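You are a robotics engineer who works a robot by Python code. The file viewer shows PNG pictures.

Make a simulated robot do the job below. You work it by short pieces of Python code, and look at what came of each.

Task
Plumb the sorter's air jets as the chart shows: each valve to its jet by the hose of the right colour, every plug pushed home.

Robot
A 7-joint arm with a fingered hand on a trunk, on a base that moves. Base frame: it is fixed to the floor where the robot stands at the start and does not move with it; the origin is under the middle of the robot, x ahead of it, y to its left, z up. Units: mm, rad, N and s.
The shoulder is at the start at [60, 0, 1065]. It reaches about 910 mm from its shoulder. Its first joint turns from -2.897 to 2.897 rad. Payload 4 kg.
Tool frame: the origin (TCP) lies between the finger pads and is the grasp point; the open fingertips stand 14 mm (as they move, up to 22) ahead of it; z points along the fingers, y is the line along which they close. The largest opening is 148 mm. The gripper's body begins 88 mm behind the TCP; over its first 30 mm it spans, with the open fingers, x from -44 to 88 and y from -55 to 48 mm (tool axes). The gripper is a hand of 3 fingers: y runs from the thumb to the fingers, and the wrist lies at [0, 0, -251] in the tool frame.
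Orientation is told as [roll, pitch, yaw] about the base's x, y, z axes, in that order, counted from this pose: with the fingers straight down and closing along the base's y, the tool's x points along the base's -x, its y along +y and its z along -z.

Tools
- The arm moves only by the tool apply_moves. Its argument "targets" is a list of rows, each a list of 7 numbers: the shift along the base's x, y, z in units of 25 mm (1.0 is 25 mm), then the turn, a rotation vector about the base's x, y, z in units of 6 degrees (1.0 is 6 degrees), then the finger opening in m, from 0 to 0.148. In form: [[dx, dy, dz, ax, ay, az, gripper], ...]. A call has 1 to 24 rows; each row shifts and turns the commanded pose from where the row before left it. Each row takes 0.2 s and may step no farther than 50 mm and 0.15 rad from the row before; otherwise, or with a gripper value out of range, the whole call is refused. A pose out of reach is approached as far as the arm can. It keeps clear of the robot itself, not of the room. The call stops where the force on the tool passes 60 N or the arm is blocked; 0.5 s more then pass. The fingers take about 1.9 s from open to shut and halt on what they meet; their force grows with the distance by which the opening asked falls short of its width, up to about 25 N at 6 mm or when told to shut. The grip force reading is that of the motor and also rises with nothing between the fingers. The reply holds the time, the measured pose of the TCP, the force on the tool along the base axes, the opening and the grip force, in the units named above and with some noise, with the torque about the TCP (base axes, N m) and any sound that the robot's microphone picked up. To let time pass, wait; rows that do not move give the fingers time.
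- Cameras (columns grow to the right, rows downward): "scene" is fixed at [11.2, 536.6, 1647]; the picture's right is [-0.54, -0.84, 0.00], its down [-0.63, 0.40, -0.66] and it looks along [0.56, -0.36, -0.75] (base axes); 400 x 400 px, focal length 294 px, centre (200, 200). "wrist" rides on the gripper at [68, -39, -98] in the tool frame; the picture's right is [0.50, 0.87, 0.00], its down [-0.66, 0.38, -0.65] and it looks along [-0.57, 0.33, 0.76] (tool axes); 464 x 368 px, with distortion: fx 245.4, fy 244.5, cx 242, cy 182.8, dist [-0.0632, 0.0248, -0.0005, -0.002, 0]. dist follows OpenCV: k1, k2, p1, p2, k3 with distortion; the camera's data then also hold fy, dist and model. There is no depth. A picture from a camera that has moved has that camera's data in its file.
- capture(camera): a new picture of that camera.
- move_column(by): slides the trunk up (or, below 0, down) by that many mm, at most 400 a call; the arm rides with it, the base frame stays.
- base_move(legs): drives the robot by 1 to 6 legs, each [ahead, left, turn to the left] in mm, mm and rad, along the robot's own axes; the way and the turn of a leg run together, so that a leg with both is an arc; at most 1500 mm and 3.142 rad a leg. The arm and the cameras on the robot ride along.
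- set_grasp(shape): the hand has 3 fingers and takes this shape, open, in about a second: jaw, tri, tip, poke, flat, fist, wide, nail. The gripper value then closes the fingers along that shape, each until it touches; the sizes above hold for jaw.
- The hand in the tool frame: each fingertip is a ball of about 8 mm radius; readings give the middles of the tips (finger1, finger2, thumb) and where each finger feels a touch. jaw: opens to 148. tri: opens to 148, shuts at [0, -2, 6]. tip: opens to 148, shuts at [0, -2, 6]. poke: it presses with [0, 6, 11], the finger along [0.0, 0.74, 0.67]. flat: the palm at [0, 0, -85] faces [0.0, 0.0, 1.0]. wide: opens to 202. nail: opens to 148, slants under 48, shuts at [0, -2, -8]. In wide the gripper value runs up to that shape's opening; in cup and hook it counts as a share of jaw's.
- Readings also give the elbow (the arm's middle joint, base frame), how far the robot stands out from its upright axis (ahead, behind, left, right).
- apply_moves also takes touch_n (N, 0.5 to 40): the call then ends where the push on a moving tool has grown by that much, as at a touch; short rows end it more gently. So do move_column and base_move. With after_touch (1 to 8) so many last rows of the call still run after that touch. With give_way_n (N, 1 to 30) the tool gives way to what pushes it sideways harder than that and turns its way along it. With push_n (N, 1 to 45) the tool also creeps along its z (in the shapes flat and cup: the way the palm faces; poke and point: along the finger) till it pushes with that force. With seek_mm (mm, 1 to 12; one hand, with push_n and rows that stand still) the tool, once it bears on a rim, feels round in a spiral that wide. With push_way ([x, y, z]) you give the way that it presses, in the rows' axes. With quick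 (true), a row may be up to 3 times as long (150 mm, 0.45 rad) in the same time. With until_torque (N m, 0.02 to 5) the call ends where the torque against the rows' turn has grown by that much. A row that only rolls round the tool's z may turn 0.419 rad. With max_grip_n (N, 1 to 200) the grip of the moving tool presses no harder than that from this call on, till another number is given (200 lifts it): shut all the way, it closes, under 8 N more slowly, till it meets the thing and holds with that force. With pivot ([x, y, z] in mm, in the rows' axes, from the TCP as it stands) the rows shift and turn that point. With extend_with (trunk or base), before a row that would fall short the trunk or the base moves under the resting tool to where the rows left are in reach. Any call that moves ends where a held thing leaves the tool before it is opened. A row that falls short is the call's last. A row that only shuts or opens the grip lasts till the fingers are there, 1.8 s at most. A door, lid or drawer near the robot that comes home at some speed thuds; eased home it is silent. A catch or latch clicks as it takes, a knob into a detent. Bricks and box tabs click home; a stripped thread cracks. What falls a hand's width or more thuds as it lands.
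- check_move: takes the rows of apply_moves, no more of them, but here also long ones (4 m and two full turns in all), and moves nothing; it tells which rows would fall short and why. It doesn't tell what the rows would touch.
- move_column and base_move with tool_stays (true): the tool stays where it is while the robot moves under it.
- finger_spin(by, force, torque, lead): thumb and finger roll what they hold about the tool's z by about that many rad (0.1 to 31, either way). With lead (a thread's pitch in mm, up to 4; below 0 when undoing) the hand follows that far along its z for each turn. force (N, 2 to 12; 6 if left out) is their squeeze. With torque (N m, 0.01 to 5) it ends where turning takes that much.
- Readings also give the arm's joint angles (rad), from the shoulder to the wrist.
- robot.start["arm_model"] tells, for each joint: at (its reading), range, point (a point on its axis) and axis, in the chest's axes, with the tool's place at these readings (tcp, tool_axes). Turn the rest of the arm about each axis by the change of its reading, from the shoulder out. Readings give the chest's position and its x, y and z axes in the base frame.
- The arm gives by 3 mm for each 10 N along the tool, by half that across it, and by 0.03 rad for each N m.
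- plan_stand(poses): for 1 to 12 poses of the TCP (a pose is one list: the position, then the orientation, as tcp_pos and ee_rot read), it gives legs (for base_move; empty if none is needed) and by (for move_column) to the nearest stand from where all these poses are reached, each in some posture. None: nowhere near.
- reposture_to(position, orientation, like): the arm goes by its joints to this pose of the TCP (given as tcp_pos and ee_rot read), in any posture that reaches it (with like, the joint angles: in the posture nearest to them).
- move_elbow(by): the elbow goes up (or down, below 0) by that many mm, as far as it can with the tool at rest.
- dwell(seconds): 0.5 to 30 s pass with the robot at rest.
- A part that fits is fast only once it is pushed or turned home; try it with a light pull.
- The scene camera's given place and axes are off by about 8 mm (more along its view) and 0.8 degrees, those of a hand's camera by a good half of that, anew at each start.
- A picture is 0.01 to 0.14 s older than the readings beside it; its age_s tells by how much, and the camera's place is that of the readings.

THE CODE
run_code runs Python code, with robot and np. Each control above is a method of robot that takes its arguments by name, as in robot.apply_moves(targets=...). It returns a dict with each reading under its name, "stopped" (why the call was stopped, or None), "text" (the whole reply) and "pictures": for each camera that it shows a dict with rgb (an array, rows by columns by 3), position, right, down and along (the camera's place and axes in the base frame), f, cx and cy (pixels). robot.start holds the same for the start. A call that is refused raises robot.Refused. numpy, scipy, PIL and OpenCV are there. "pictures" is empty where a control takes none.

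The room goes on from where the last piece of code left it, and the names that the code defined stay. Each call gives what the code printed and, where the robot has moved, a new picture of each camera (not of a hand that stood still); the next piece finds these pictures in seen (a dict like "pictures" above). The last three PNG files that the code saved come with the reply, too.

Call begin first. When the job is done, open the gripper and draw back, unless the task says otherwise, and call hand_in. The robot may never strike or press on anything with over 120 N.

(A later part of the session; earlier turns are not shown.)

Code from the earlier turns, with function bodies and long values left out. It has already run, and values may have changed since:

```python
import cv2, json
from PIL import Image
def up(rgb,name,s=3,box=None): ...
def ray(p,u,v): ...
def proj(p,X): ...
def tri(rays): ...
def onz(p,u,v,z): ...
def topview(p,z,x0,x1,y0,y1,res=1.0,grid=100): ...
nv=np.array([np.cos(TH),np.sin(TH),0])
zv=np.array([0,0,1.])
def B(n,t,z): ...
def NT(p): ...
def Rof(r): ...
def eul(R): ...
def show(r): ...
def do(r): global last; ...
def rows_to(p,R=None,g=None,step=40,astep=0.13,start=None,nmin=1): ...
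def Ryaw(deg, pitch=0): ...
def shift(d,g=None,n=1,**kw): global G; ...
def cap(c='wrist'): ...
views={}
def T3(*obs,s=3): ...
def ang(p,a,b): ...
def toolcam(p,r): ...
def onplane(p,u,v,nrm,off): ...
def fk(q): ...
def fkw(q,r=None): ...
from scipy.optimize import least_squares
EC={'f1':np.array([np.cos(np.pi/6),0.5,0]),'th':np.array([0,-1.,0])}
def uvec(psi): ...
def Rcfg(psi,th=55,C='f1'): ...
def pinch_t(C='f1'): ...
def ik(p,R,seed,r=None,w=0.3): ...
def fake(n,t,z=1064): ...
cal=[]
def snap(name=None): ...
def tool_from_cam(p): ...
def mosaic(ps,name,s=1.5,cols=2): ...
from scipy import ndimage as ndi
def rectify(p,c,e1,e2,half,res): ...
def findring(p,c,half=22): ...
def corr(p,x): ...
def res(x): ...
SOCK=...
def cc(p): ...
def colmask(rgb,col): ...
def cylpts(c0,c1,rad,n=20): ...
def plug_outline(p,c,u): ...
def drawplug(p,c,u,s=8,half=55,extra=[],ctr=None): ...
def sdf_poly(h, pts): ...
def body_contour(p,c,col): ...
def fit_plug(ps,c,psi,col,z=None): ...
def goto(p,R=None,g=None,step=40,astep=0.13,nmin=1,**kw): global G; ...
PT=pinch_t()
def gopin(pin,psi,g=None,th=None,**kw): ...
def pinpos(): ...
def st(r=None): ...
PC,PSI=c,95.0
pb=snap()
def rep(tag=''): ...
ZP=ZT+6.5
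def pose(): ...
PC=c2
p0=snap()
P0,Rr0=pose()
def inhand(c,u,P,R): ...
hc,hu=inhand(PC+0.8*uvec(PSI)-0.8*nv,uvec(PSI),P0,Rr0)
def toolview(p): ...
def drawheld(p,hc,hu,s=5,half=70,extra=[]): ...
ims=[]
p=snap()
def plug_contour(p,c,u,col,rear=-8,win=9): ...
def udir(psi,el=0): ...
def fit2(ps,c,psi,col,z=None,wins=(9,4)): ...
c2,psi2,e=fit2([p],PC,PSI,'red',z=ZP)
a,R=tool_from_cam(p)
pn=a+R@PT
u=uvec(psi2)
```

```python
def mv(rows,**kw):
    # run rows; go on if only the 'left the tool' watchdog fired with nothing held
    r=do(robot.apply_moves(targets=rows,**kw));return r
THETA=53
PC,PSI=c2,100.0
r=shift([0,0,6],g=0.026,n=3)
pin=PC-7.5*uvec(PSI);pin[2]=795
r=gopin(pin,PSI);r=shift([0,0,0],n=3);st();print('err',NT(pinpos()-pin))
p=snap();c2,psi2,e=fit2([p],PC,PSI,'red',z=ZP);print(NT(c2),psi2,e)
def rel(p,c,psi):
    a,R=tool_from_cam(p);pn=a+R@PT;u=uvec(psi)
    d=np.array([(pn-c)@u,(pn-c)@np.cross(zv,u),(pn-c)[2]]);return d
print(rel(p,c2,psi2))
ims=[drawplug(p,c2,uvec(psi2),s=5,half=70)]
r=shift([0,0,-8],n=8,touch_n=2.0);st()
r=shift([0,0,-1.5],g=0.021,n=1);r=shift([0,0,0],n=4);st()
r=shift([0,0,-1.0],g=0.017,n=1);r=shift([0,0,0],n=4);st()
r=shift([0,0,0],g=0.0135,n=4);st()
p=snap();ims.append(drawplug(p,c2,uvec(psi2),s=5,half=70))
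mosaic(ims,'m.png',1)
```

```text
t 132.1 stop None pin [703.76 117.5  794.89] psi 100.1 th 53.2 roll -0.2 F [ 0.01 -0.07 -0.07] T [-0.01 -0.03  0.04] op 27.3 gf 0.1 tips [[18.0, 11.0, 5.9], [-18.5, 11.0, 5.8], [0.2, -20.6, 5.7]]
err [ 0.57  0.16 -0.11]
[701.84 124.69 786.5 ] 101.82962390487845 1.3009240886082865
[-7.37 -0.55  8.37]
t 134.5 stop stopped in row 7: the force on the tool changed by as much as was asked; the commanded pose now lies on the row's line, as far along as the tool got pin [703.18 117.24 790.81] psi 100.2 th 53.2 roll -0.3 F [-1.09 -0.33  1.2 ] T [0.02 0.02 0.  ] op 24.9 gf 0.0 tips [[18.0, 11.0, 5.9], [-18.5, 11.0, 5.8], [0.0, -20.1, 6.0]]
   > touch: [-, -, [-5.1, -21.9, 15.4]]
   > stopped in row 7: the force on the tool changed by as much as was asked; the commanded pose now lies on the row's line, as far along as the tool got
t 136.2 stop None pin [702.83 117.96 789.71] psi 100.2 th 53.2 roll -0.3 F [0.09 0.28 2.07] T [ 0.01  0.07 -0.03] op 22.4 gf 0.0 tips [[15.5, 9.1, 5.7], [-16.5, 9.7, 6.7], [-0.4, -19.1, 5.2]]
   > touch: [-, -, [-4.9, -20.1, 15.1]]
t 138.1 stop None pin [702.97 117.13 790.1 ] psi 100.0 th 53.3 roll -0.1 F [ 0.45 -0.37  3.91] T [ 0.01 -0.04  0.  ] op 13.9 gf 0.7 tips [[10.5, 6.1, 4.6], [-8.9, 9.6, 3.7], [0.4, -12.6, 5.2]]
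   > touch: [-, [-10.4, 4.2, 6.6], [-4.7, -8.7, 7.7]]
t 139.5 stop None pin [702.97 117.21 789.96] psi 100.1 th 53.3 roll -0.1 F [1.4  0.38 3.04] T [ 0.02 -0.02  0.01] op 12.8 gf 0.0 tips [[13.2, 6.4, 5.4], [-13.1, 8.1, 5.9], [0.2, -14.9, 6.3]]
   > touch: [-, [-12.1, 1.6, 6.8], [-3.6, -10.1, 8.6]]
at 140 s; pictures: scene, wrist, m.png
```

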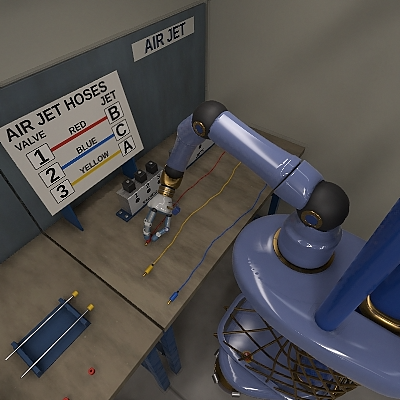

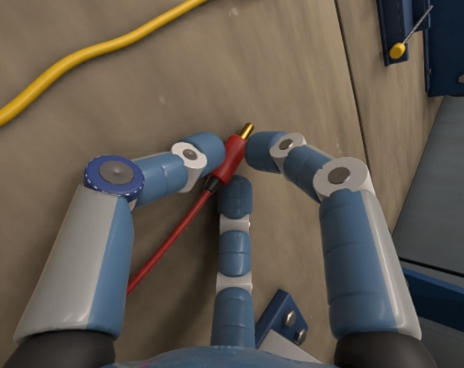

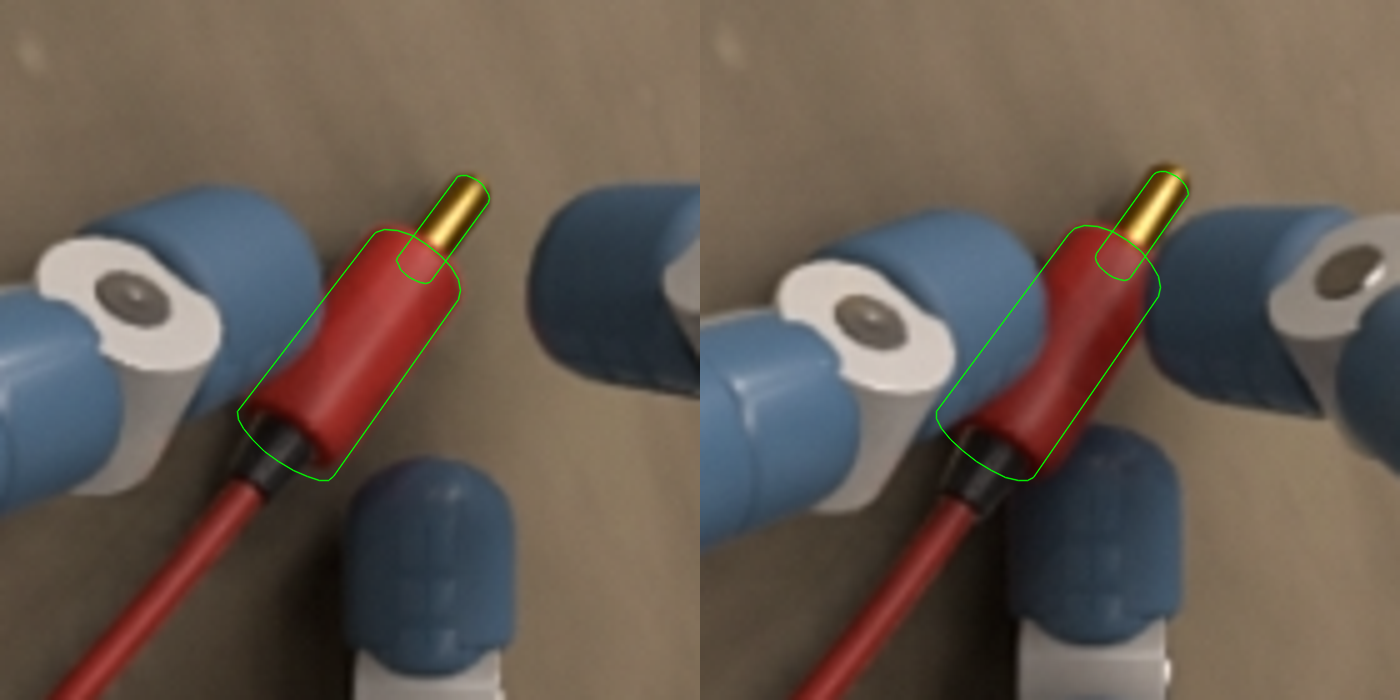

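```python
r=shift([0,0,0],g=0.0,n=5,max_grip_n=4);st()
p=snap();st()
c2,psi2,e=fit2([p],c2,psi2,'red',z=ZP);print(NT(c2),psi2,e,rel(p,c2,psi2))
hc,hu=inhand(c2,uvec(psi2),*tool_from_cam(p));print(hc,hu)
ims=[drawheld(p,hc,hu)]
r=shift([0,0,8],n=4);st();p=snap();st();ims.append(drawheld(p,hc,hu))
mosaic(ims,'m.png',1)
```

```text
t 141.3 stop None pin [703.18 118.01 789.22] psi 100.1 th 53.2 roll -0.2 F [ 0.01 -0.23  1.69] T [ 0.05  0.01 -0.03] op 9.2 gf 3.9 tips [[5.1, 3.5, 4.3], [-11.9, 8.2, 6.1], [0.0, -14.7, 5.3]]
   > touch: [[1.1, -0.5, 10.3], [-10.6, 3.8, 6.0], [-3.2, -8.6, 7.1]]
t 141.8 stop None pin [703.2  118.07 789.22] psi 100.2 th 53.2 roll -0.2 F [ 0.03 -0.43  0.5 ] T [-0.03 -0.01 -0.02] op 8.7 gf 5.0 tips [[5.4, 3.4, 5.0], [-10.3, 7.6, 5.9], [0.0, -14.7, 5.3]]
   > touch: [[1.0, 0.0, 9.7], [-10.0, 1.7, 5.2], [-3.0, -8.9, 7.2]]
[697.57 124.12 786.5 ] 96.02444292740722 1.8353811295462226 [-6.27 -4.75  2.51]
[-3.34 -6.87 12.79] [0.48 0.36 0.8 ]
t 142.9 stop None pin [703.9  115.72 797.65] psi 100.1 th 53.2 roll -0.2 F [ 0.4  -0.37  0.  ] T [-0.01  0.05  0.01] op 9.9 gf 3.7 tips [[5.0, 1.5, 5.4], [-12.3, 7.2, 7.0], [-0.1, -15.5, 6.3]]
   > touch: [[-0.2, -1.4, 8.1], [-10.9, 2.4, 5.9], [-3.2, -9.9, 7.4]]
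t 143.4 stop None pin [703.93 115.82 797.46] psi 100.1 th 53.2 roll -0.2 F [-0.1  -0.12  0.22] T [ 0.    0.   -0.07] op 9.9 gf 4.2 tips [[5.0, 1.5, 5.4], [-12.3, 7.2, 7.0], [-0.1, -15.5, 6.3]]
   > touch: [[0.4, -1.1, 8.9], [-10.1, 2.3, 6.1], [-3.9, -9.6, 7.0]]
at 143 s; pictures: scene, wrist, m.png
```

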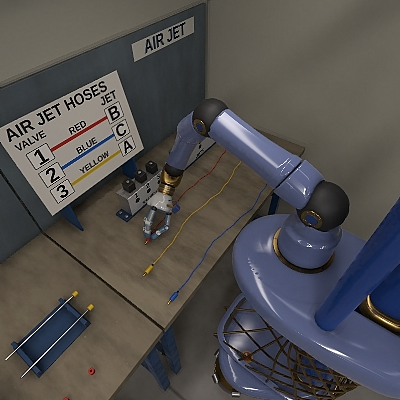

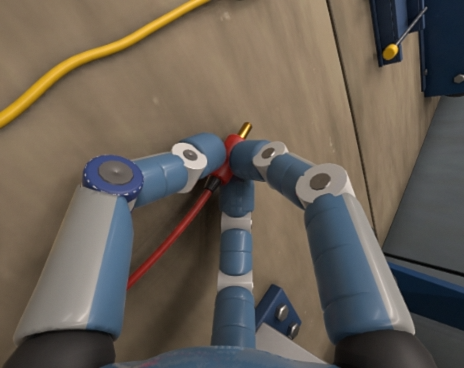

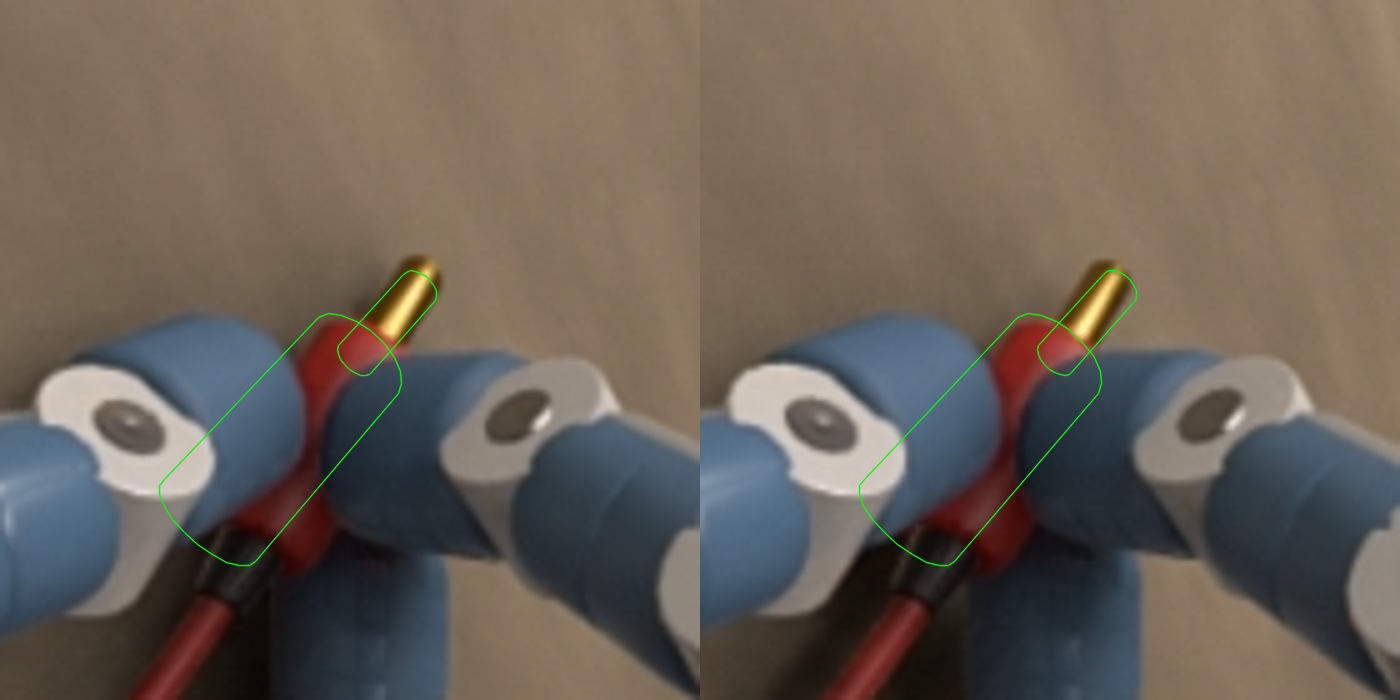

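```python
def pinpx(p):
    m=colmask(p['rgb'],'yel')[95:165,205:285]>0.5
    lab,n=ndi.label(ndi.binary_closing(m,iterations=1))
    if n==0: return None
    sz=ndi.sum(lab>0,lab,range(1,n+1));yy,xx=np.nonzero(lab==1+np.argmax(sz))
    return np.array([xx.mean()+205.5,yy.mean()+95.5,len(xx)])
print(pinpx(p))
ims=[drawheld(p,hc,None if False else hu)]
r=shift([0,0,8],n=4);p=snap();print(pinpx(p));st()
r=do(robot.dwell(seconds=4));p=snap();print(pinpx(p));st()
ims.append(drawheld(p,hc,hu))
mosaic(ims,'m.png',1)
up(cap('scene')['rgb'],'s.png',8,(110,180,220,290))
```

```text
[245.07 129.96  80.  ]
[227.55 125.88  40.  ]
t 145.2 stop None pin [703.02 116.76 803.03] psi 100.1 th 53.2 roll -0.2 F [ 0.47 -0.26  0.1 ] T [ 0.01 -0.01 -0.01] op 0.0 gf 4.5 tips [[5.6, 2.8, 7.0], [-7.2, 3.7, 6.5], [0.3, -8.0, 6.3]]
[227.67 125.74  41.  ]
t 149.8 stop None pin [703.02 116.76 803.03] psi 100.1 th 53.2 roll -0.2 F [ 0.01  0.08 -0.11] T [ 0.02 -0.02  0.  ] op 0.0 gf 3.8 tips [[5.6, 2.8, 7.0], [-6.8, 2.7, 6.8], [-0.2, -8.2, 7.3]]
at 150 s; pictures: scene, wrist, m.png, s.png
```

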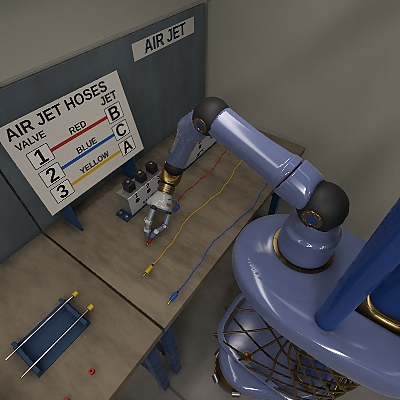

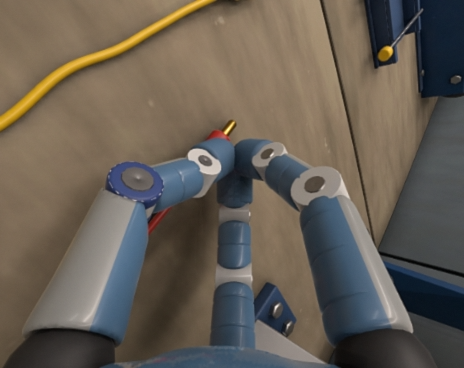

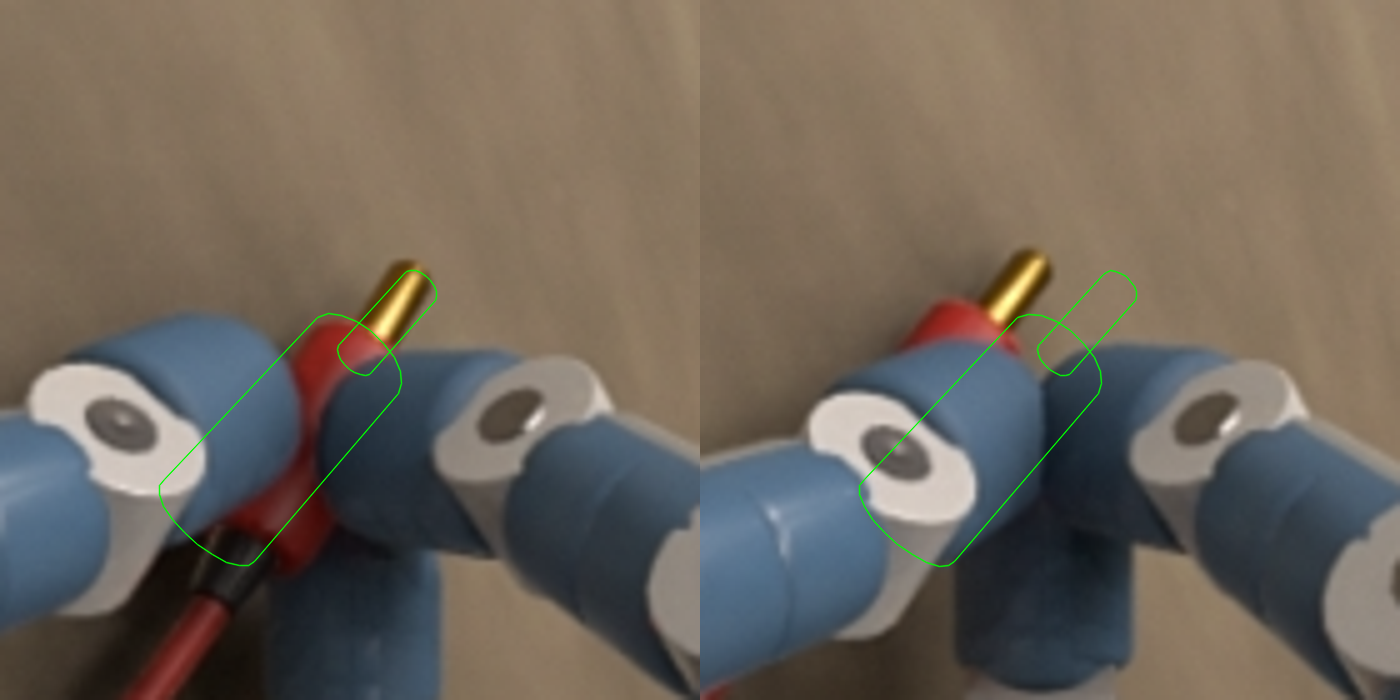

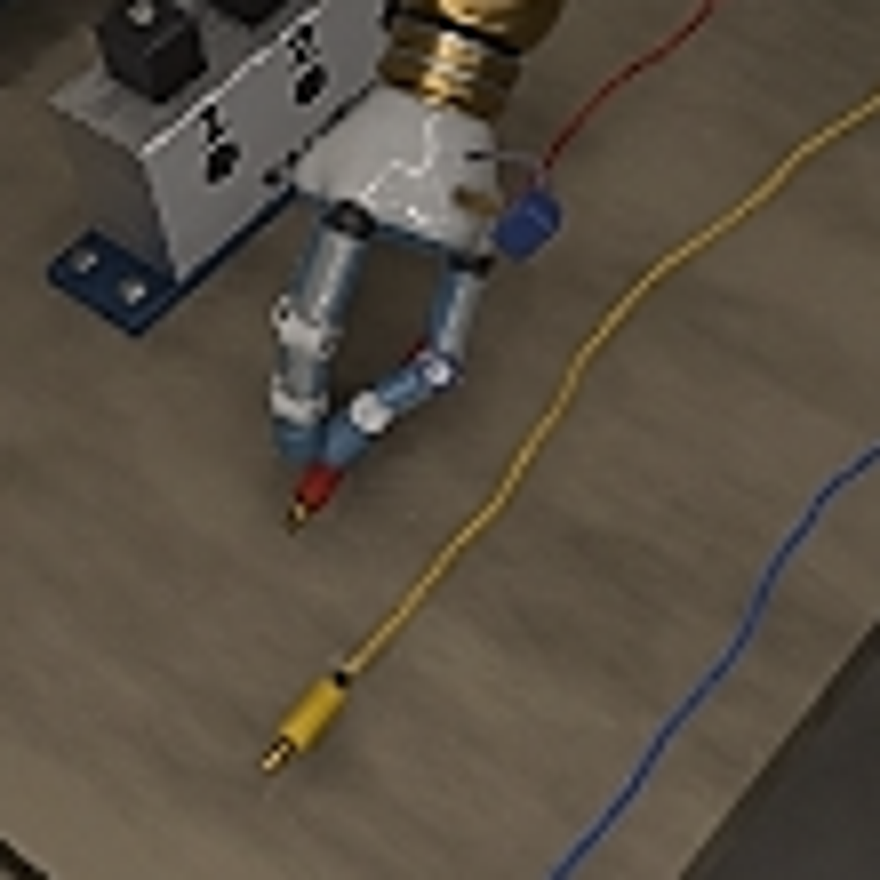

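```python
THETA=60
r=shift([0,0,5],g=0.05,n=5,max_grip_n=200);r=shift([0,0,0],n=3)
p=snap();c2,psi2,e=fit2([p],PC,PSI,'red',z=ZP,wins=(14,8,4));print(NT(c2),psi2,e)
ims=[drawplug(p,c2,uvec(psi2),s=5,half=70)]
PC,PSI=c2,psi2
pin=PC-7.5*uvec(PSI);pin[2]=800
r=gopin(pin,PSI,g=0.027);r=shift([0,0,0],n=4);st();print('err',NT(pinpos()-pin))
p=snap();c2,psi2,e=fit2([p],PC,PSI,'red',z=ZP);print(NT(c2),psi2,e,rel(p,c2,psi2))
ims.append(drawplug(p,c2,uvec(psi2),s=5,half=70))
mosaic(ims,'m.png',1)
```

```text
[697.67 123.42 786.5 ] 101.80935137726505 1.1340928831221035
t 154.0 stop None pin [698.65 116.88 798.99] psi 101.8 th 59.7 roll -0.1 F [0.05 0.02 0.15] T [-0.03  0.03  0.02] op 27.2 gf 0.0 tips [[19.3, 10.4, 6.1], [-18.0, 10.1, 6.0], [-0.2, -22.1, 5.5]]
err [-0.55  0.81 -1.01]
[697.32 123.03 786.5 ] 102.57703041218582 1.3814009172952688 [-6.75 -0.04 12.33]
at 155 s; pictures: scene, wrist, m.png
```

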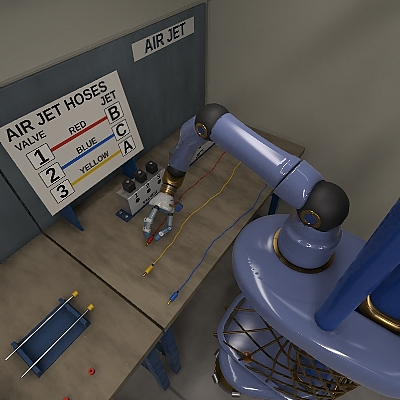

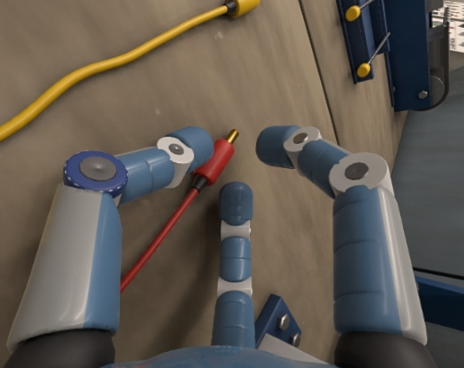

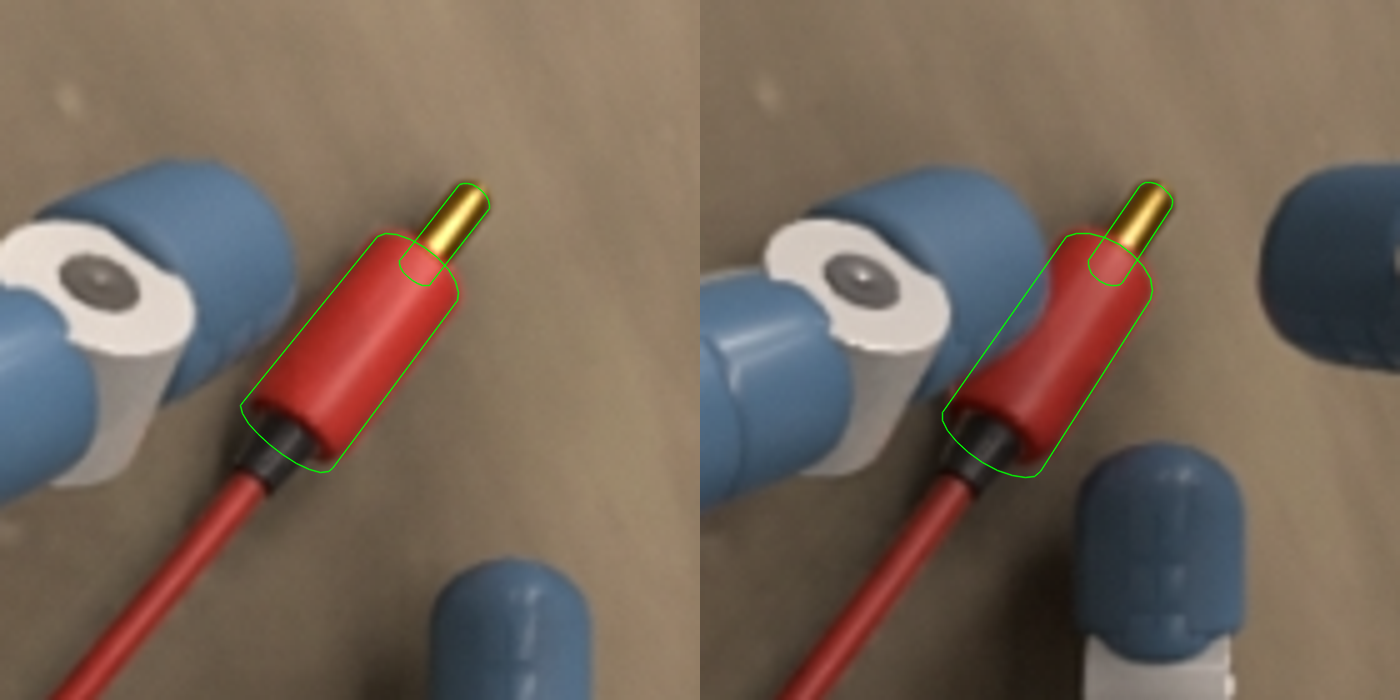

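```python
r=shift([0,0,-12],n=10,touch_n=2.0);st()
r=shift([0,0,0],g=0.021,n=4);st()
r=shift([0,0,-4],n=4,touch_n=2.0);st()
r=shift([0,0,0],g=0.017,n=4);st()
r=shift([0,0,-3],n=3,touch_n=1.5);st()
r=shift([0,0,0],g=0.013,n=5);st()
p=snap();st();print(pinpx(p))
hc,hu=PT+7.5*(0.5*EC['f1']+0.866*np.array([0,0,1]))-1.8*(0.866*EC['f1']-0.5*np.array([0,0,1])),0.5*EC['f1']+0.866*np.array([0,0,1])
up(drawheld(p,hc,hu),'m.png',1)
```

```text
t 157.0 stop stopped in row 10: the force on the tool changed by as much as was asked; the commanded pose now lies on the row's line, as far along as the tool got pin [698.38 117.   790.6 ] psi 101.8 th 59.7 roll -0.1 F [-0.62  0.34  1.8 ] T [ 0.04  0.04 -0.01] op 27.2 gf 0.0 tips [[19.3, 10.4, 6.1], [-18.0, 10.1, 6.0], [0.2, -21.1, 6.1]]
   > touch: [-, -, [-4.2, -23.5, 15.1]]
   > stopped in row 10: the force on the tool changed by as much as was asked; the commanded pose now lies on the row's line, as far along as the tool got
t 159.1 stop stopped in row 4: the held thing left the tool; the commanded pose is now the measured one pin [698.83 115.09 790.42] psi 101.7 th 59.7 roll -0.1 F [ 0.09 -0.42  2.4 ] T [ 0.02  0.02 -0.01] op 21.4 gf 0.0 tips [[15.9, 8.3, 5.9], [-17.1, 9.0, 6.0], [-0.1, -17.6, 5.5]]
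   > stopped in row 4: the held thing left the tool; the commanded pose is now the measured one
t 160.7 stop stopped in row 4: the force on the tool changed by as much as was asked; the commanded pose now lies on the row's line, as far along as the tool got pin [699.51 114.79 788.82] psi 101.7 th 59.7 roll -0.1 F [0.93 0.18 2.2 ] T [0.01 0.05 0.  ] op 20.3 gf 0.0 tips [[15.9, 8.3, 5.9], [-15.3, 10.6, 6.5], [-0.1, -17.6, 5.5]]
   > touch: [-, [-22.6, 9.1, 11.0], [-4.9, -18.6, 14.9]]
   > stopped in row 4: the force on the tool changed by as much as was asked; the commanded pose now lies on the row's line, as far along as the tool got
t 162.1 stop None pin [699.5  114.91 788.37] psi 101.7 th 59.7 roll -0.1 F [-0.   -0.09  0.36] T [ 0.01 -0.03 -0.01] op 16.4 gf 3.0 tips [[8.9, 6.0, 3.9], [-13.5, 6.4, 4.7], [-0.3, -16.2, 5.9]]
   > touch: [-, [-9.8, 1.7, 6.7], [-4.8, -10.8, 6.9]]
t 163.1 stop stopped in row 3: the force on the tool changed by as much as was asked; the commanded pose now lies on the row's line, as far along as the tool got pin [698.89 114.52 787.99] psi 101.8 th 59.7 roll -0.1 F [-0.72 -1.33  2.5 ] T [ 0.01  0.03 -0.03] op 14.5 gf 0.4 tips [[12.9, 7.6, 5.8], [-12.8, 8.6, 4.9], [0.0, -15.6, 5.9]]
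   > touch: [-, [-9.8, 2.5, 8.0], [-3.9, -10.7, 7.6]]
   > stopped in row 3: the force on the tool changed by as much as was asked; the commanded pose now lies on the row's line, as far along as the tool got
t 164.6 stop None pin [697.73 115.52 787.76] psi 101.8 th 59.7 roll -0.1 F [ 0.21 -0.15  0.52] T [ 0.03 -0.02 -0.01] op 13.9 gf 3.1 tips [[7.8, 4.5, 2.7], [-12.0, 7.7, 6.0], [-0.6, -13.4, 6.6]]
   > touch: [-, [-9.3, 3.4, 7.7], [-2.4, -9.1, 7.0]]
t 165.1 stop None pin [697.77 115.5  787.78] psi 101.8 th 59.7 roll -0.1 F [-0.04 -0.3   0.54] T [-0.   -0.01 -0.01] op 13.8 gf 1.7 tips [[9.1, 4.9, 4.4], [-12.0, 7.7, 6.0], [-0.2, -14.6, 6.0]]
   > touch: [-, [-9.0, 2.8, 8.5], [-3.3, -8.2, 6.8]]
[242.99 121.7   45.  ]
at 165 s; pictures: scene, wrist, m.png
```

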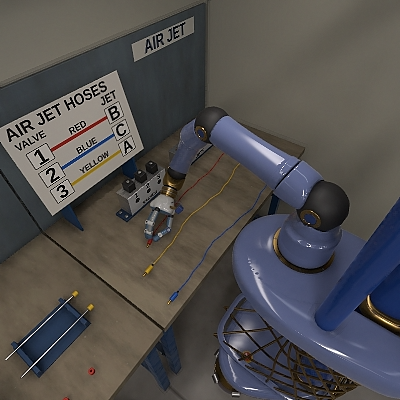

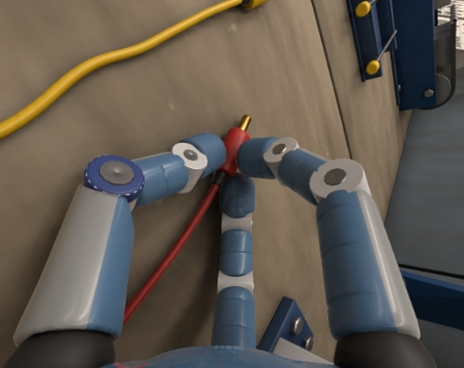

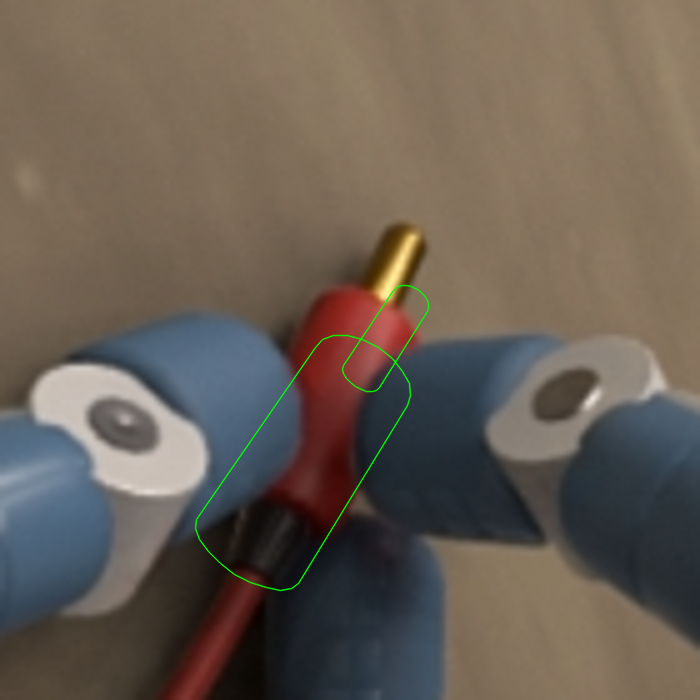

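```python
ims=[drawheld(p,hc,hu)]
r=shift([0,0,8],n=4);p=snap();print(pinpx(p));st();ims.append(drawheld(p,hc,hu))
r=shift([0,0,8],n=4);p=snap();print(pinpx(p));st();ims.append(drawheld(p,hc,hu))
r=do(robot.dwell(seconds=4));p=snap();print(pinpx(p));st();ims.append(drawheld(p,hc,hu))
mosaic(ims,'m.png',0.8)
```

```text
[241.82 122.7   44.  ]
t 167.0 stop None pin [700.2  115.08 796.68] psi 101.7 th 59.7 roll -0.1 F [-0.04 -0.14 -0.16] T [-0.01  0.03 -0.01] op 14.5 gf 2.7 tips [[8.8, 5.3, 2.7], [-12.0, 6.5, 3.9], [-0.2, -14.6, 6.0]]
   > touch: [-, [-9.1, 1.8, 8.4], [-3.2, -9.6, 6.0]]
[242.18 122.43  44.  ]
t 168.8 stop None pin [699.28 115.49 804.74] psi 101.8 th 59.7 roll -0.1 F [-0.2  -0.01  0.25] T [0. 0. 0.] op 14.5 gf 3.0 tips [[8.8, 5.3, 2.7], [-12.0, 6.5, 3.9], [-0.2, -14.6, 6.0]]
   > touch: [-, [-8.7, 1.7, 8.1], [-3.0, -10.0, 7.4]]
[241.38 121.35  48.  ]
t 173.3 stop None pin [699.27 115.45 804.67] psi 101.8 th 59.7 roll -0.1 F [ 0.13 -0.23 -0.14] T [ 0.02 -0.01 -0.02] op 14.2 gf 2.9 tips [[8.8, 5.3, 2.7], [-11.2, 7.0, 5.8], [-0.2, -14.6, 6.0]]
   > touch: [-, [-9.2, 1.8, 7.7], [-2.4, -9.5, 6.8]]
at 173 s; pictures: scene, wrist, m.png
```

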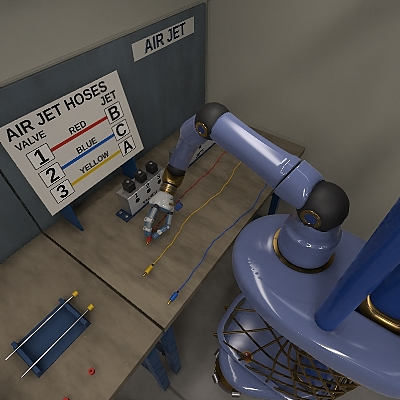

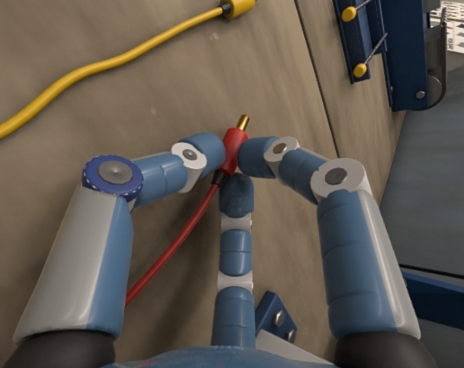

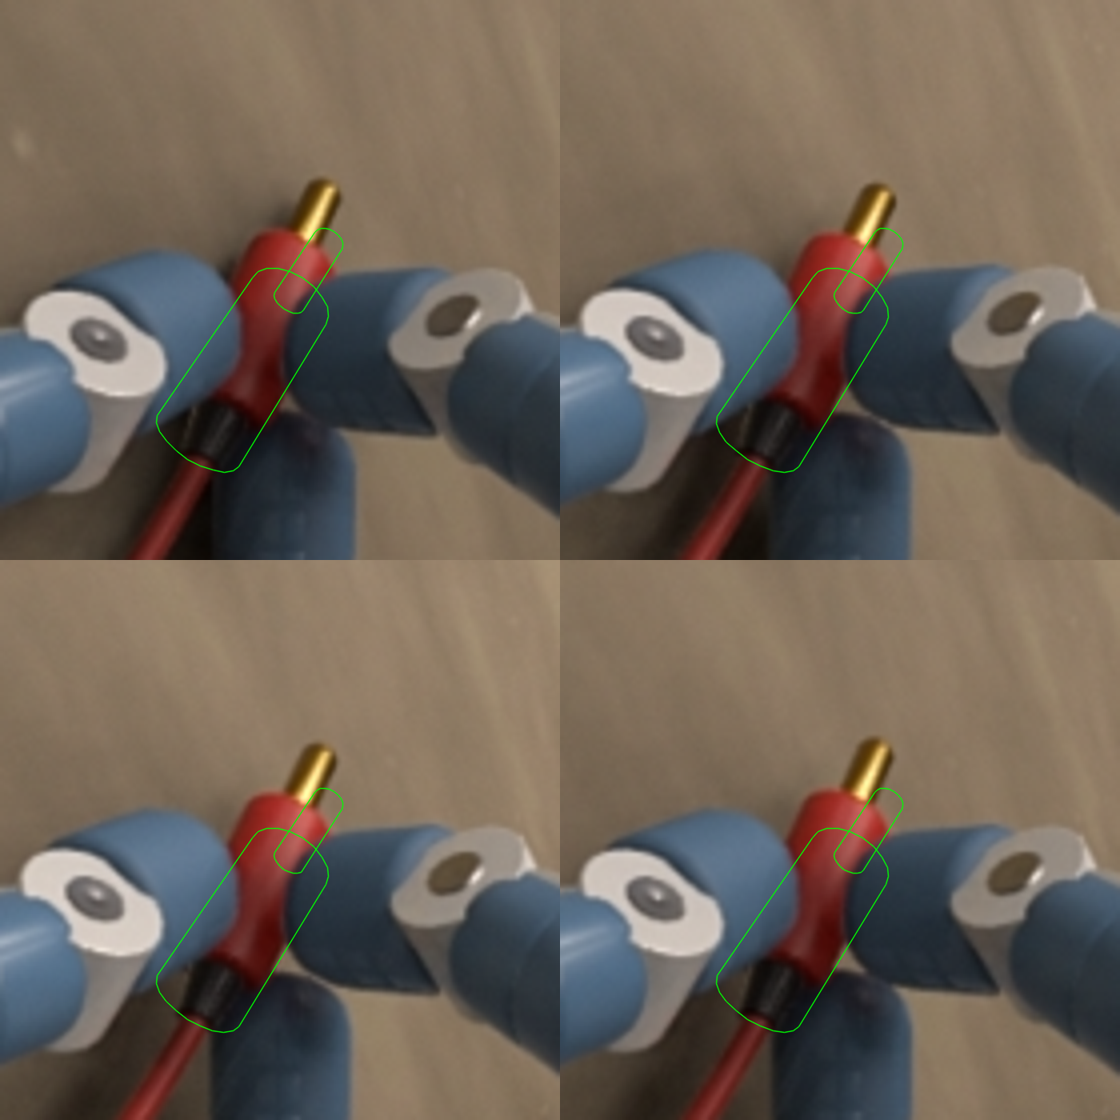

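```python
CV=EC['f1'];ZV=np.array([0,0,1.]);LV=np.cross(ZV,CV)
def hand_u(yaw,el,th=60):
    t=np.radians(th);u0=np.cos(t)*CV+np.sin(t)*ZV;w0=np.sin(t)*CV-np.cos(t)*ZV;l0=np.cross(w0,u0)
    y,e=np.radians([yaw,el]);return np.cos(e)*(np.cos(y)*u0+np.sin(y)*l0)+np.sin(e)*w0,u0,l0,w0
def fit_held(p,col,x0,prior_el=0,wel=0.1,wins=(14,7,4),mid=np.array([-6,-3.9,7.2])):
    # x: yaw, el, centre ahead of pinch, lateral, up
    a,R=tool_from_cam(p);x=np.array(x0,float)
    def geo(x):
        u,u0,l0,w0=hand_u(x[0],x[1]);return mid+x[2]*u+x[3]*l0+x[4]*w0,u
    for win in wins:
        c,u=geo(x);ct=plug_contour(p,a+R@c,R@u,col,rear=-6,win=win)
        def f(x):
            c,u=geo(x)
            return np.r_[np.minimum(*[sdf_poly(h.astype(float),ct) for h in plug_outline(cc(p),a+R@c,R@u)]),(x[1]-prior_el)*wel*3,x[3]*2,x[4]*2]
        s=least_squares(f,x,loss='soft_l1',f_scale=0.5,jac=lambda x:np.stack([(f(x+d)-f(x-d))/0.2 for d in np.eye(5)*0.1],1));x=s.x
    return x,*geo(x)
xh,hc,hu=fit_held(p,'red',[8,0,11,0,0]);print(xh)
ims=[drawheld(p,hc,hu)]
r=gopin(B(702,105,835),95,step=12);p=snap();print(pinpx(p));st()
r=gopin(B(725,70,842),50,step=15,astep=0.09);p=snap();print(pinpx(p));st()
if r['stopped'] is None:
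    r=gopin(B(755,45,842),0,step=15,astep=0.09);p=snap();print(pinpx(p));st()
xh,hc,hu=fit_held(p,'red',xh);print(xh)
ims.append(drawheld(p,hc,hu,extra=[SOCK['1']]))
mosaic(ims,'m.png',1)
up(cap('scene')['rgb'],'s.png',7,(100,160,240,300))
```

```text
[  0.56   2.77  36.01 -11.27 -30.54]
[241.59 121.36  44.  ]
t 174.9 stop None pin [702.13 105.88 834.78] psi 95.1 th 60.3 roll 0.1 F [-0.18  0.18 -0.21] T [ 0.01 -0.    0.01] op 14.2 gf 3.1 tips [[8.8, 5.3, 2.7], [-11.2, 7.0, 5.8], [-0.2, -14.6, 6.0]]
   > touch: [-, [-8.9, 2.5, 6.8], [-3.4, -10.0, 7.2]]
[244.18 121.36 108.  ]
t 177.5 stop None pin [724.4   70.24 840.88] psi 49.9 th 59.7 roll -0.3 F [-0.3   0.09 -0.18] T [ 0.05 -0.01  0.  ] op 14.1 gf 2.6 tips [[8.8, 5.3, 2.7], [-11.2, 7.0, 5.8], [-0.2, -14.6, 6.0]]
   > touch: [-, [-8.8, 1.9, 8.1], [-3.2, -9.9, 8.1]]
[244.46 120.48  92.  ]
t 180.4 stop None pin [754.91  42.98 841.7 ] psi -0.1 th 59.8 roll 0.1 F [-0.1  -0.15 -0.27] T [ 0.01 -0.03  0.  ] op 14.1 gf 3.0 tips [[8.8, 5.3, 2.7], [-11.4, 7.5, 4.7], [-0.2, -14.6, 6.0]]
   > touch: [-, [-8.7, 1.5, 8.5], [-3.6, -9.2, 7.3]]
[ 8.42 -2.35 12.24  0.23 -1.26]
at 180 s; pictures: scene, wrist, m.png, s.png
```

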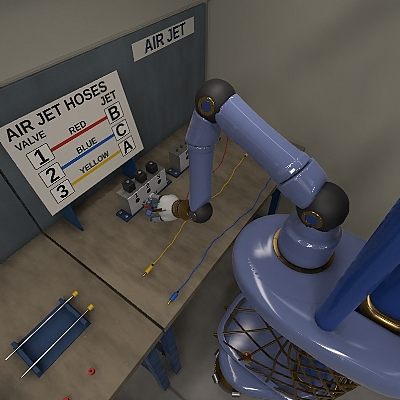

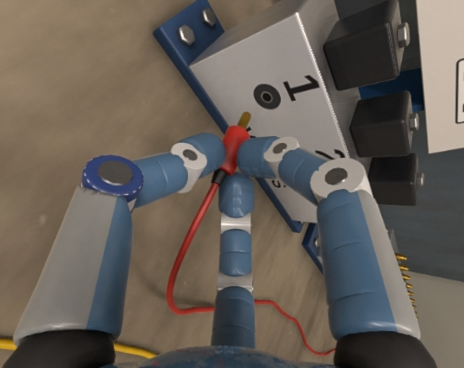

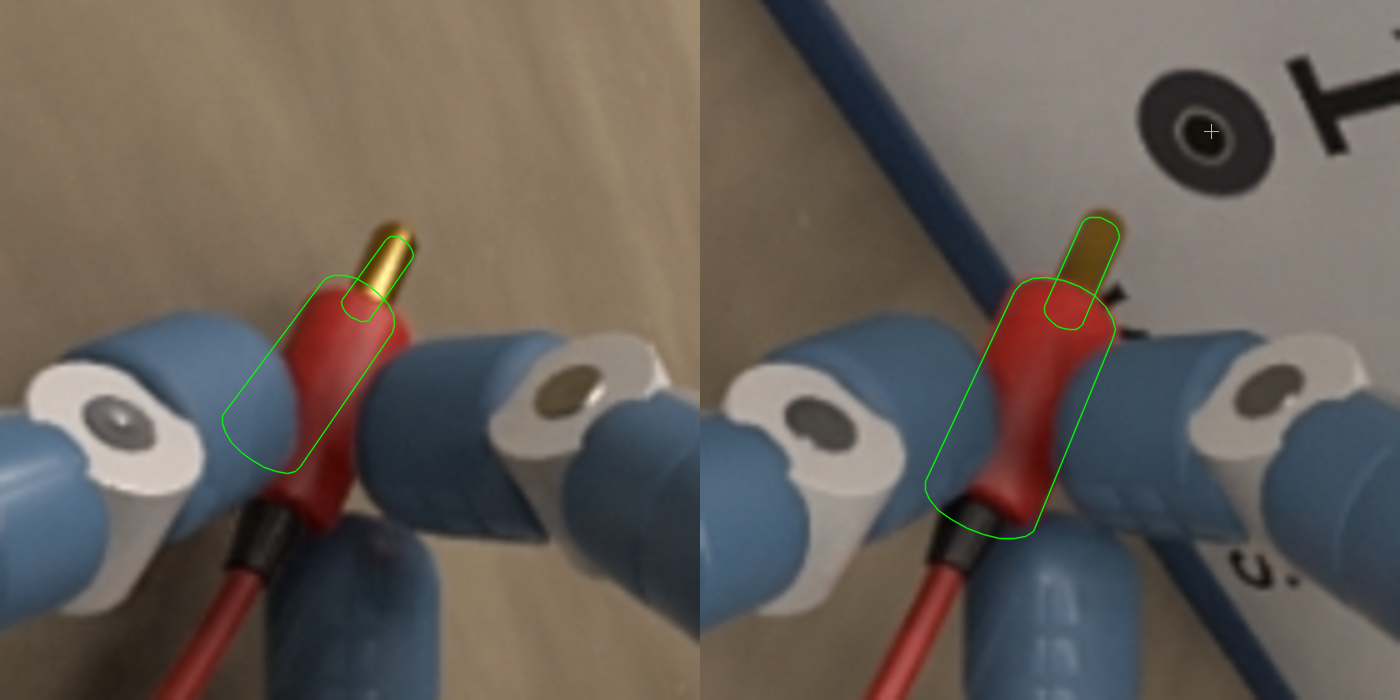

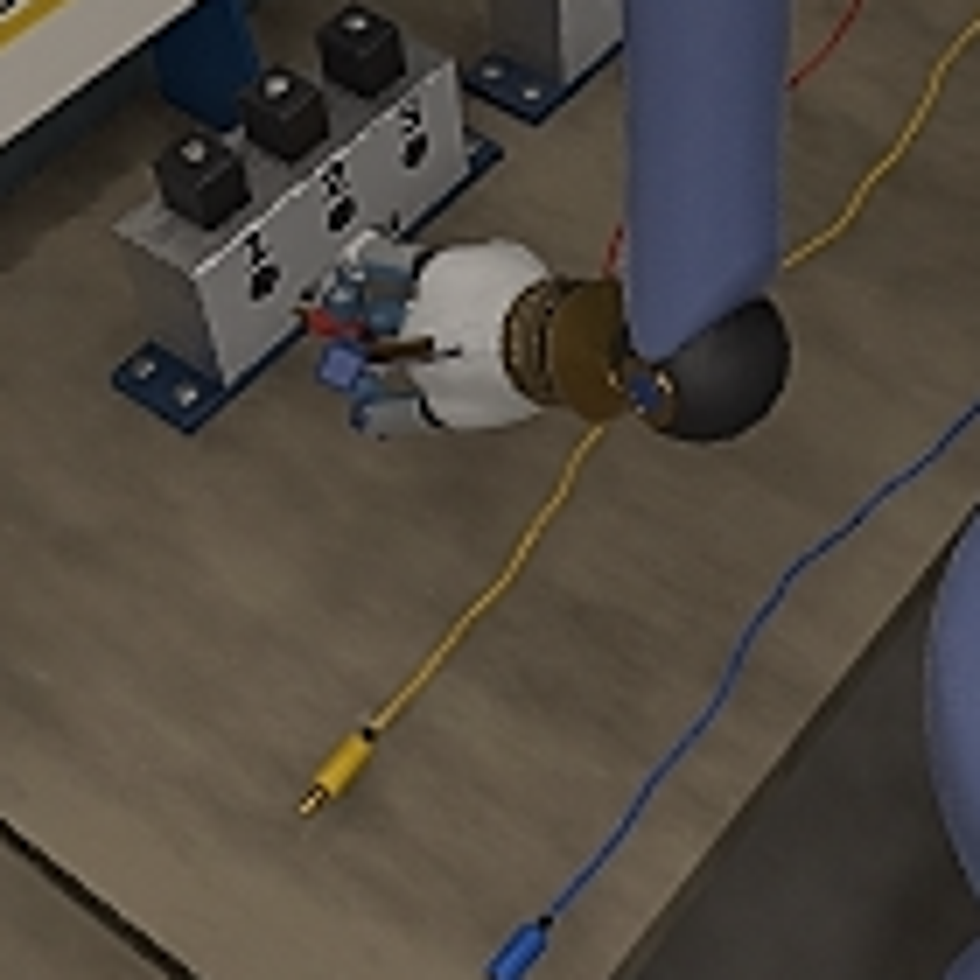

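```python
im,a=rectify(cc(views['c']),B(703,124,786.5),uvec(95.5),np.cross(uvec(95.5),zv),32,0.0625)
im=np.ascontiguousarray(im[312:712])
for k in range(-30,31,2):
    x=int((k+32)/0.0625);cv2.line(im,(x,0),(x,14 if k%10 else 30),(255,255,255),1)
    if k%10==0: cv2.putText(im,str(k),(x-8,45),0,0.5,(255,255,255),1)
Image.fromarray(im).save('c.png')
def zoom(p,box,s,name=None,marks=[]):
    im=np.array(Image.fromarray(np.asarray(p['rgb']).astype(np.uint8)).crop(box).resize(((box[2]-box[0])*s,(box[3]-box[1])*s),Image.BICUBIC))
    im=(255*(im/255.)**0.75).astype(np.uint8)
    for m in marks:
        m=(np.array(m)-box[:2])*s;cv2.drawMarker(im,(int(m[0]),int(m[1])),(0,255,255),cv2.MARKER_CROSS,14,1)
    if name: Image.fromarray(im).save(name)
    return im
pH=p
zoom(p,(200,90,280,200),10,'z.png');
```

```text
at 180 s; pictures: c.png, z.png
```

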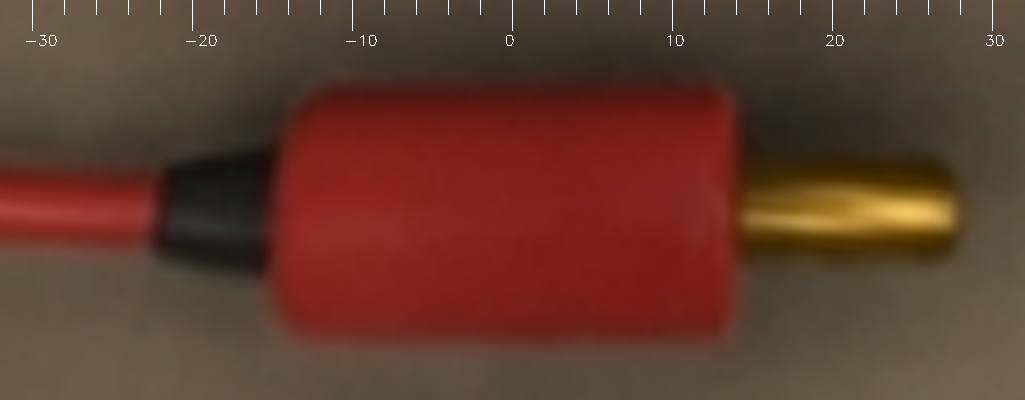

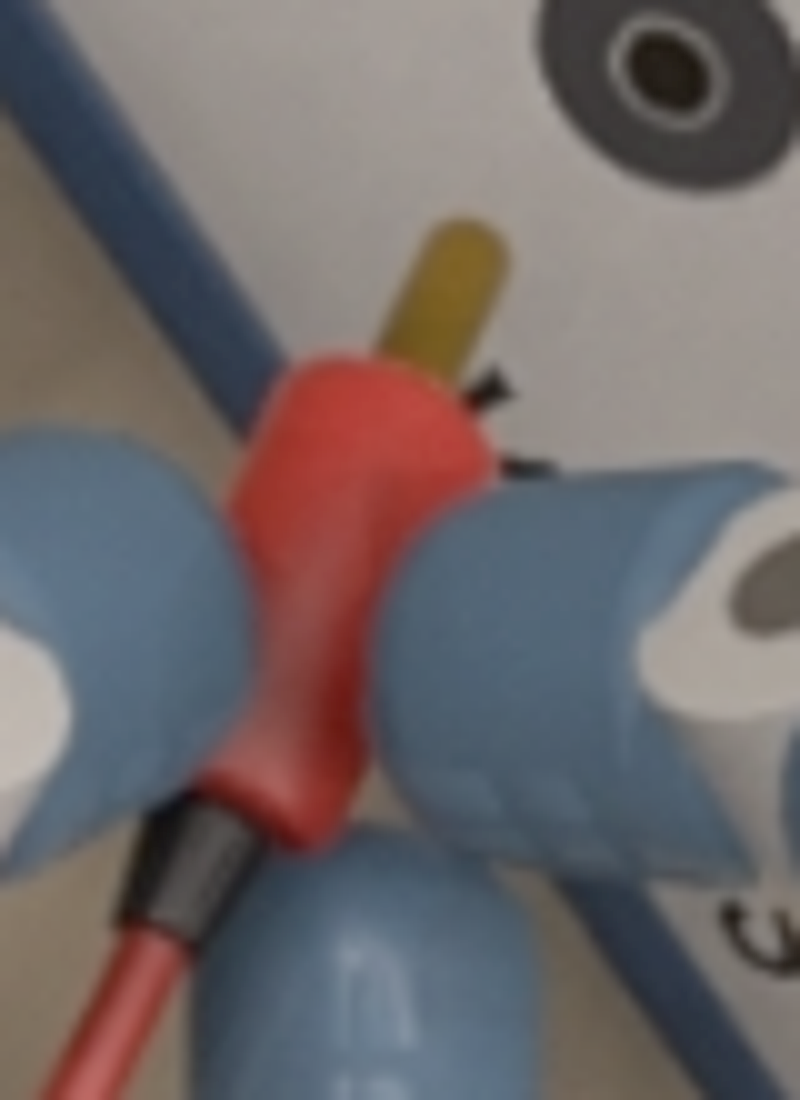

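```python
def toolcam2(p):
    a,R=tool_from_cam(p);q=dict(cc(p));q['position']=R.T@(q['position']-a)
    for k in('right','down','along'):q[k]=R.T@q[k]
    return q
TC2=toolcam2(pH);print(TC2['position'])
def family(tip,boot,mid=np.array([-6,-3.9,7.2]),th=60):
    o,d1=ray(TC2,*tip);_,d2=ray(TC2,*boot);_,u0,l0,w0=hand_u(0,0,th)
    for s2 in np.arange(110,130,1.0):
        b=o+s2*d2;bb=(o-b)@d1;disc=bb*bb-((o-b)@(o-b)-47.7**2);t=o+(-bb+np.sqrt(disc))*d1
        u=(t-b)/47.7;s=((mid-b)@u0)/(u@u0);x=b+s*u-mid
        if abs(x@l0)<2.2: print('s2',s2,'yaw %.1f el %.1f  pinch from rear %.1f lat %.1f up %.1f'%(np.degrees(np.arctan2(u@l0,u@u0)),np.degrees(np.arcsin(u@w0)),s-8,x@l0,x@w0),'tip',np.array([(t-PT)@u0,(t-PT)@l0,(t-PT)@w0]))
family((246.5,116.2),(216,184.5))
```

```text
[ 70.61 -37.59 -99.76]
at 180 s; pictures: none, as the robot has not moved
```

```python
def family(tip,boot,mid=np.array([-6,-3.9,7.2]),th=60,lim=3):
    o,d1=ray(TC2,*tip);_,d2=ray(TC2,*boot);_,u0,l0,w0=hand_u(0,0,th)
    for s2 in np.arange(105,150,1.5):
        b=o+s2*d2;bb=(o-b)@d1;disc=bb*bb-((o-b)@(o-b)-47.7**2)
        if disc<0: continue
        t=o+(-bb+np.sqrt(disc))*d1
        u=(t-b)/47.7;s=((mid-b)@u0)/(u@u0);x=b+s*u-mid
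        if abs(x@l0)<lim: print('s2',s2,'yaw %.1f el %.1f  pinch from rear %.1f lat %.1f up %.1f'%(np.degrees(np.arctan2(u@l0,u@u0)),np.degrees(np.arcsin(u@w0)),s-8,x@l0,x@w0),'tip',np.array([(t-PT)@u0,(t-PT)@l0,(t-PT)@w0]))
family((246.5,116.2),(216,184.5),lim=8)
print(proj(TC2,np.array([[8.8,5.3,2.7],[-11.4,7.2,5.2],[-0.2,-14.6,6.0],[-6,-3.9,7.2]])))
```

```text
s2 118.5 yaw 6.3 el -4.5  pinch from rear 8.5 lat 7.7 up 8.0 tip [32.55 11.48  5.9 ]
s2 120.0 yaw 6.8 el -3.9  pinch from rear 7.8 lat 6.9 up 7.1 tip [33.2  11.11  5.31]
s2 121.5 yaw 7.3 el -3.2  pinch from rear 7.1 lat 6.2 up 6.2 tip [33.83 10.75  4.73]
s2 123.0 yaw 7.8 el -2.6  pinch from rear 6.5 lat 5.5 up 5.3 tip [34.45 10.39  4.15]
s2 124.5 yaw 8.4 el -1.9  pinch from rear 5.8 lat 4.7 up 4.4 tip [35.07 10.04  3.59]
s2 126.0 yaw 8.9 el -1.3  pinch from rear 5.2 lat 4.0 up 3.5 tip [35.67  9.7   3.04]
s2 127.5 yaw 9.4 el -0.6  pinch from rear 4.6 lat 3.2 up 2.5 tip [36.26  9.36  2.49]
s2 129.0 yaw 10.0 el 0.1  pinch from rear 3.9 lat 2.5 up 1.6 tip [36.84  9.03  1.96]
s2 130.5 yaw 10.5 el 0.8  pinch from rear 3.3 lat 1.7 up 0.6 tip [37.4   8.71  1.44]
s2 132.0 yaw 11.1 el 1.5  pinch from rear 2.6 lat 0.9 up -0.4 tip [37.96  8.39  0.94]
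s2 133.5 yaw 11.7 el 2.2  pinch from rear 2.0 lat 0.1 up -1.4 tip [38.49  8.09  0.44]
s2 135.0 yaw 12.3 el 3.0  pinch from rear 1.3 lat -0.7 up -2.4 tip [39.02  7.79 -0.04]
s2 136.5 yaw 12.9 el 3.7  pinch from rear 0.7 lat -1.6 up -3.4 tip [39.52  7.5  -0.5 ]
s2 138.0 yaw 13.5 el 4.5  pinch from rear 0.1 lat -2.4 up -4.4 tip [40.01  7.23 -0.95]
s2 139.5 yaw 14.2 el 5.3  pinch from rear -0.6 lat -3.3 up -5.5 tip [40.47  6.96 -1.38]
s2 141.0 yaw 14.9 el 6.2  pinch from rear -1.2 lat -4.1 up -6.5 tip [40.92  6.71 -1.78]
s2 142.5 yaw 15.6 el 7.0  pinch from rear -1.9 lat -5.0 up -7.6 tip [41.34  6.47 -2.17]
s2 144.0 yaw 16.3 el 7.9  pinch from rear -2.5 lat -5.9 up -8.7 tip [41.73  6.24 -2.53]
s2 145.5 yaw 17.1 el 8.9  pinch from rear -3.2 lat -6.8 up -9.8 tip [42.09  6.04 -2.86]
s2 147.0 yaw 17.9 el 9.9  pinch from rear -3.8 lat -7.7 up -11.0 tip [42.42  5.85 -3.16]
[[253.47 161.7 ]
 [237.45 185.06]
 [211.61 154.5 ]
 [224.8  168.82]]
at 180 s; pictures: none, as the robot has not moved
```

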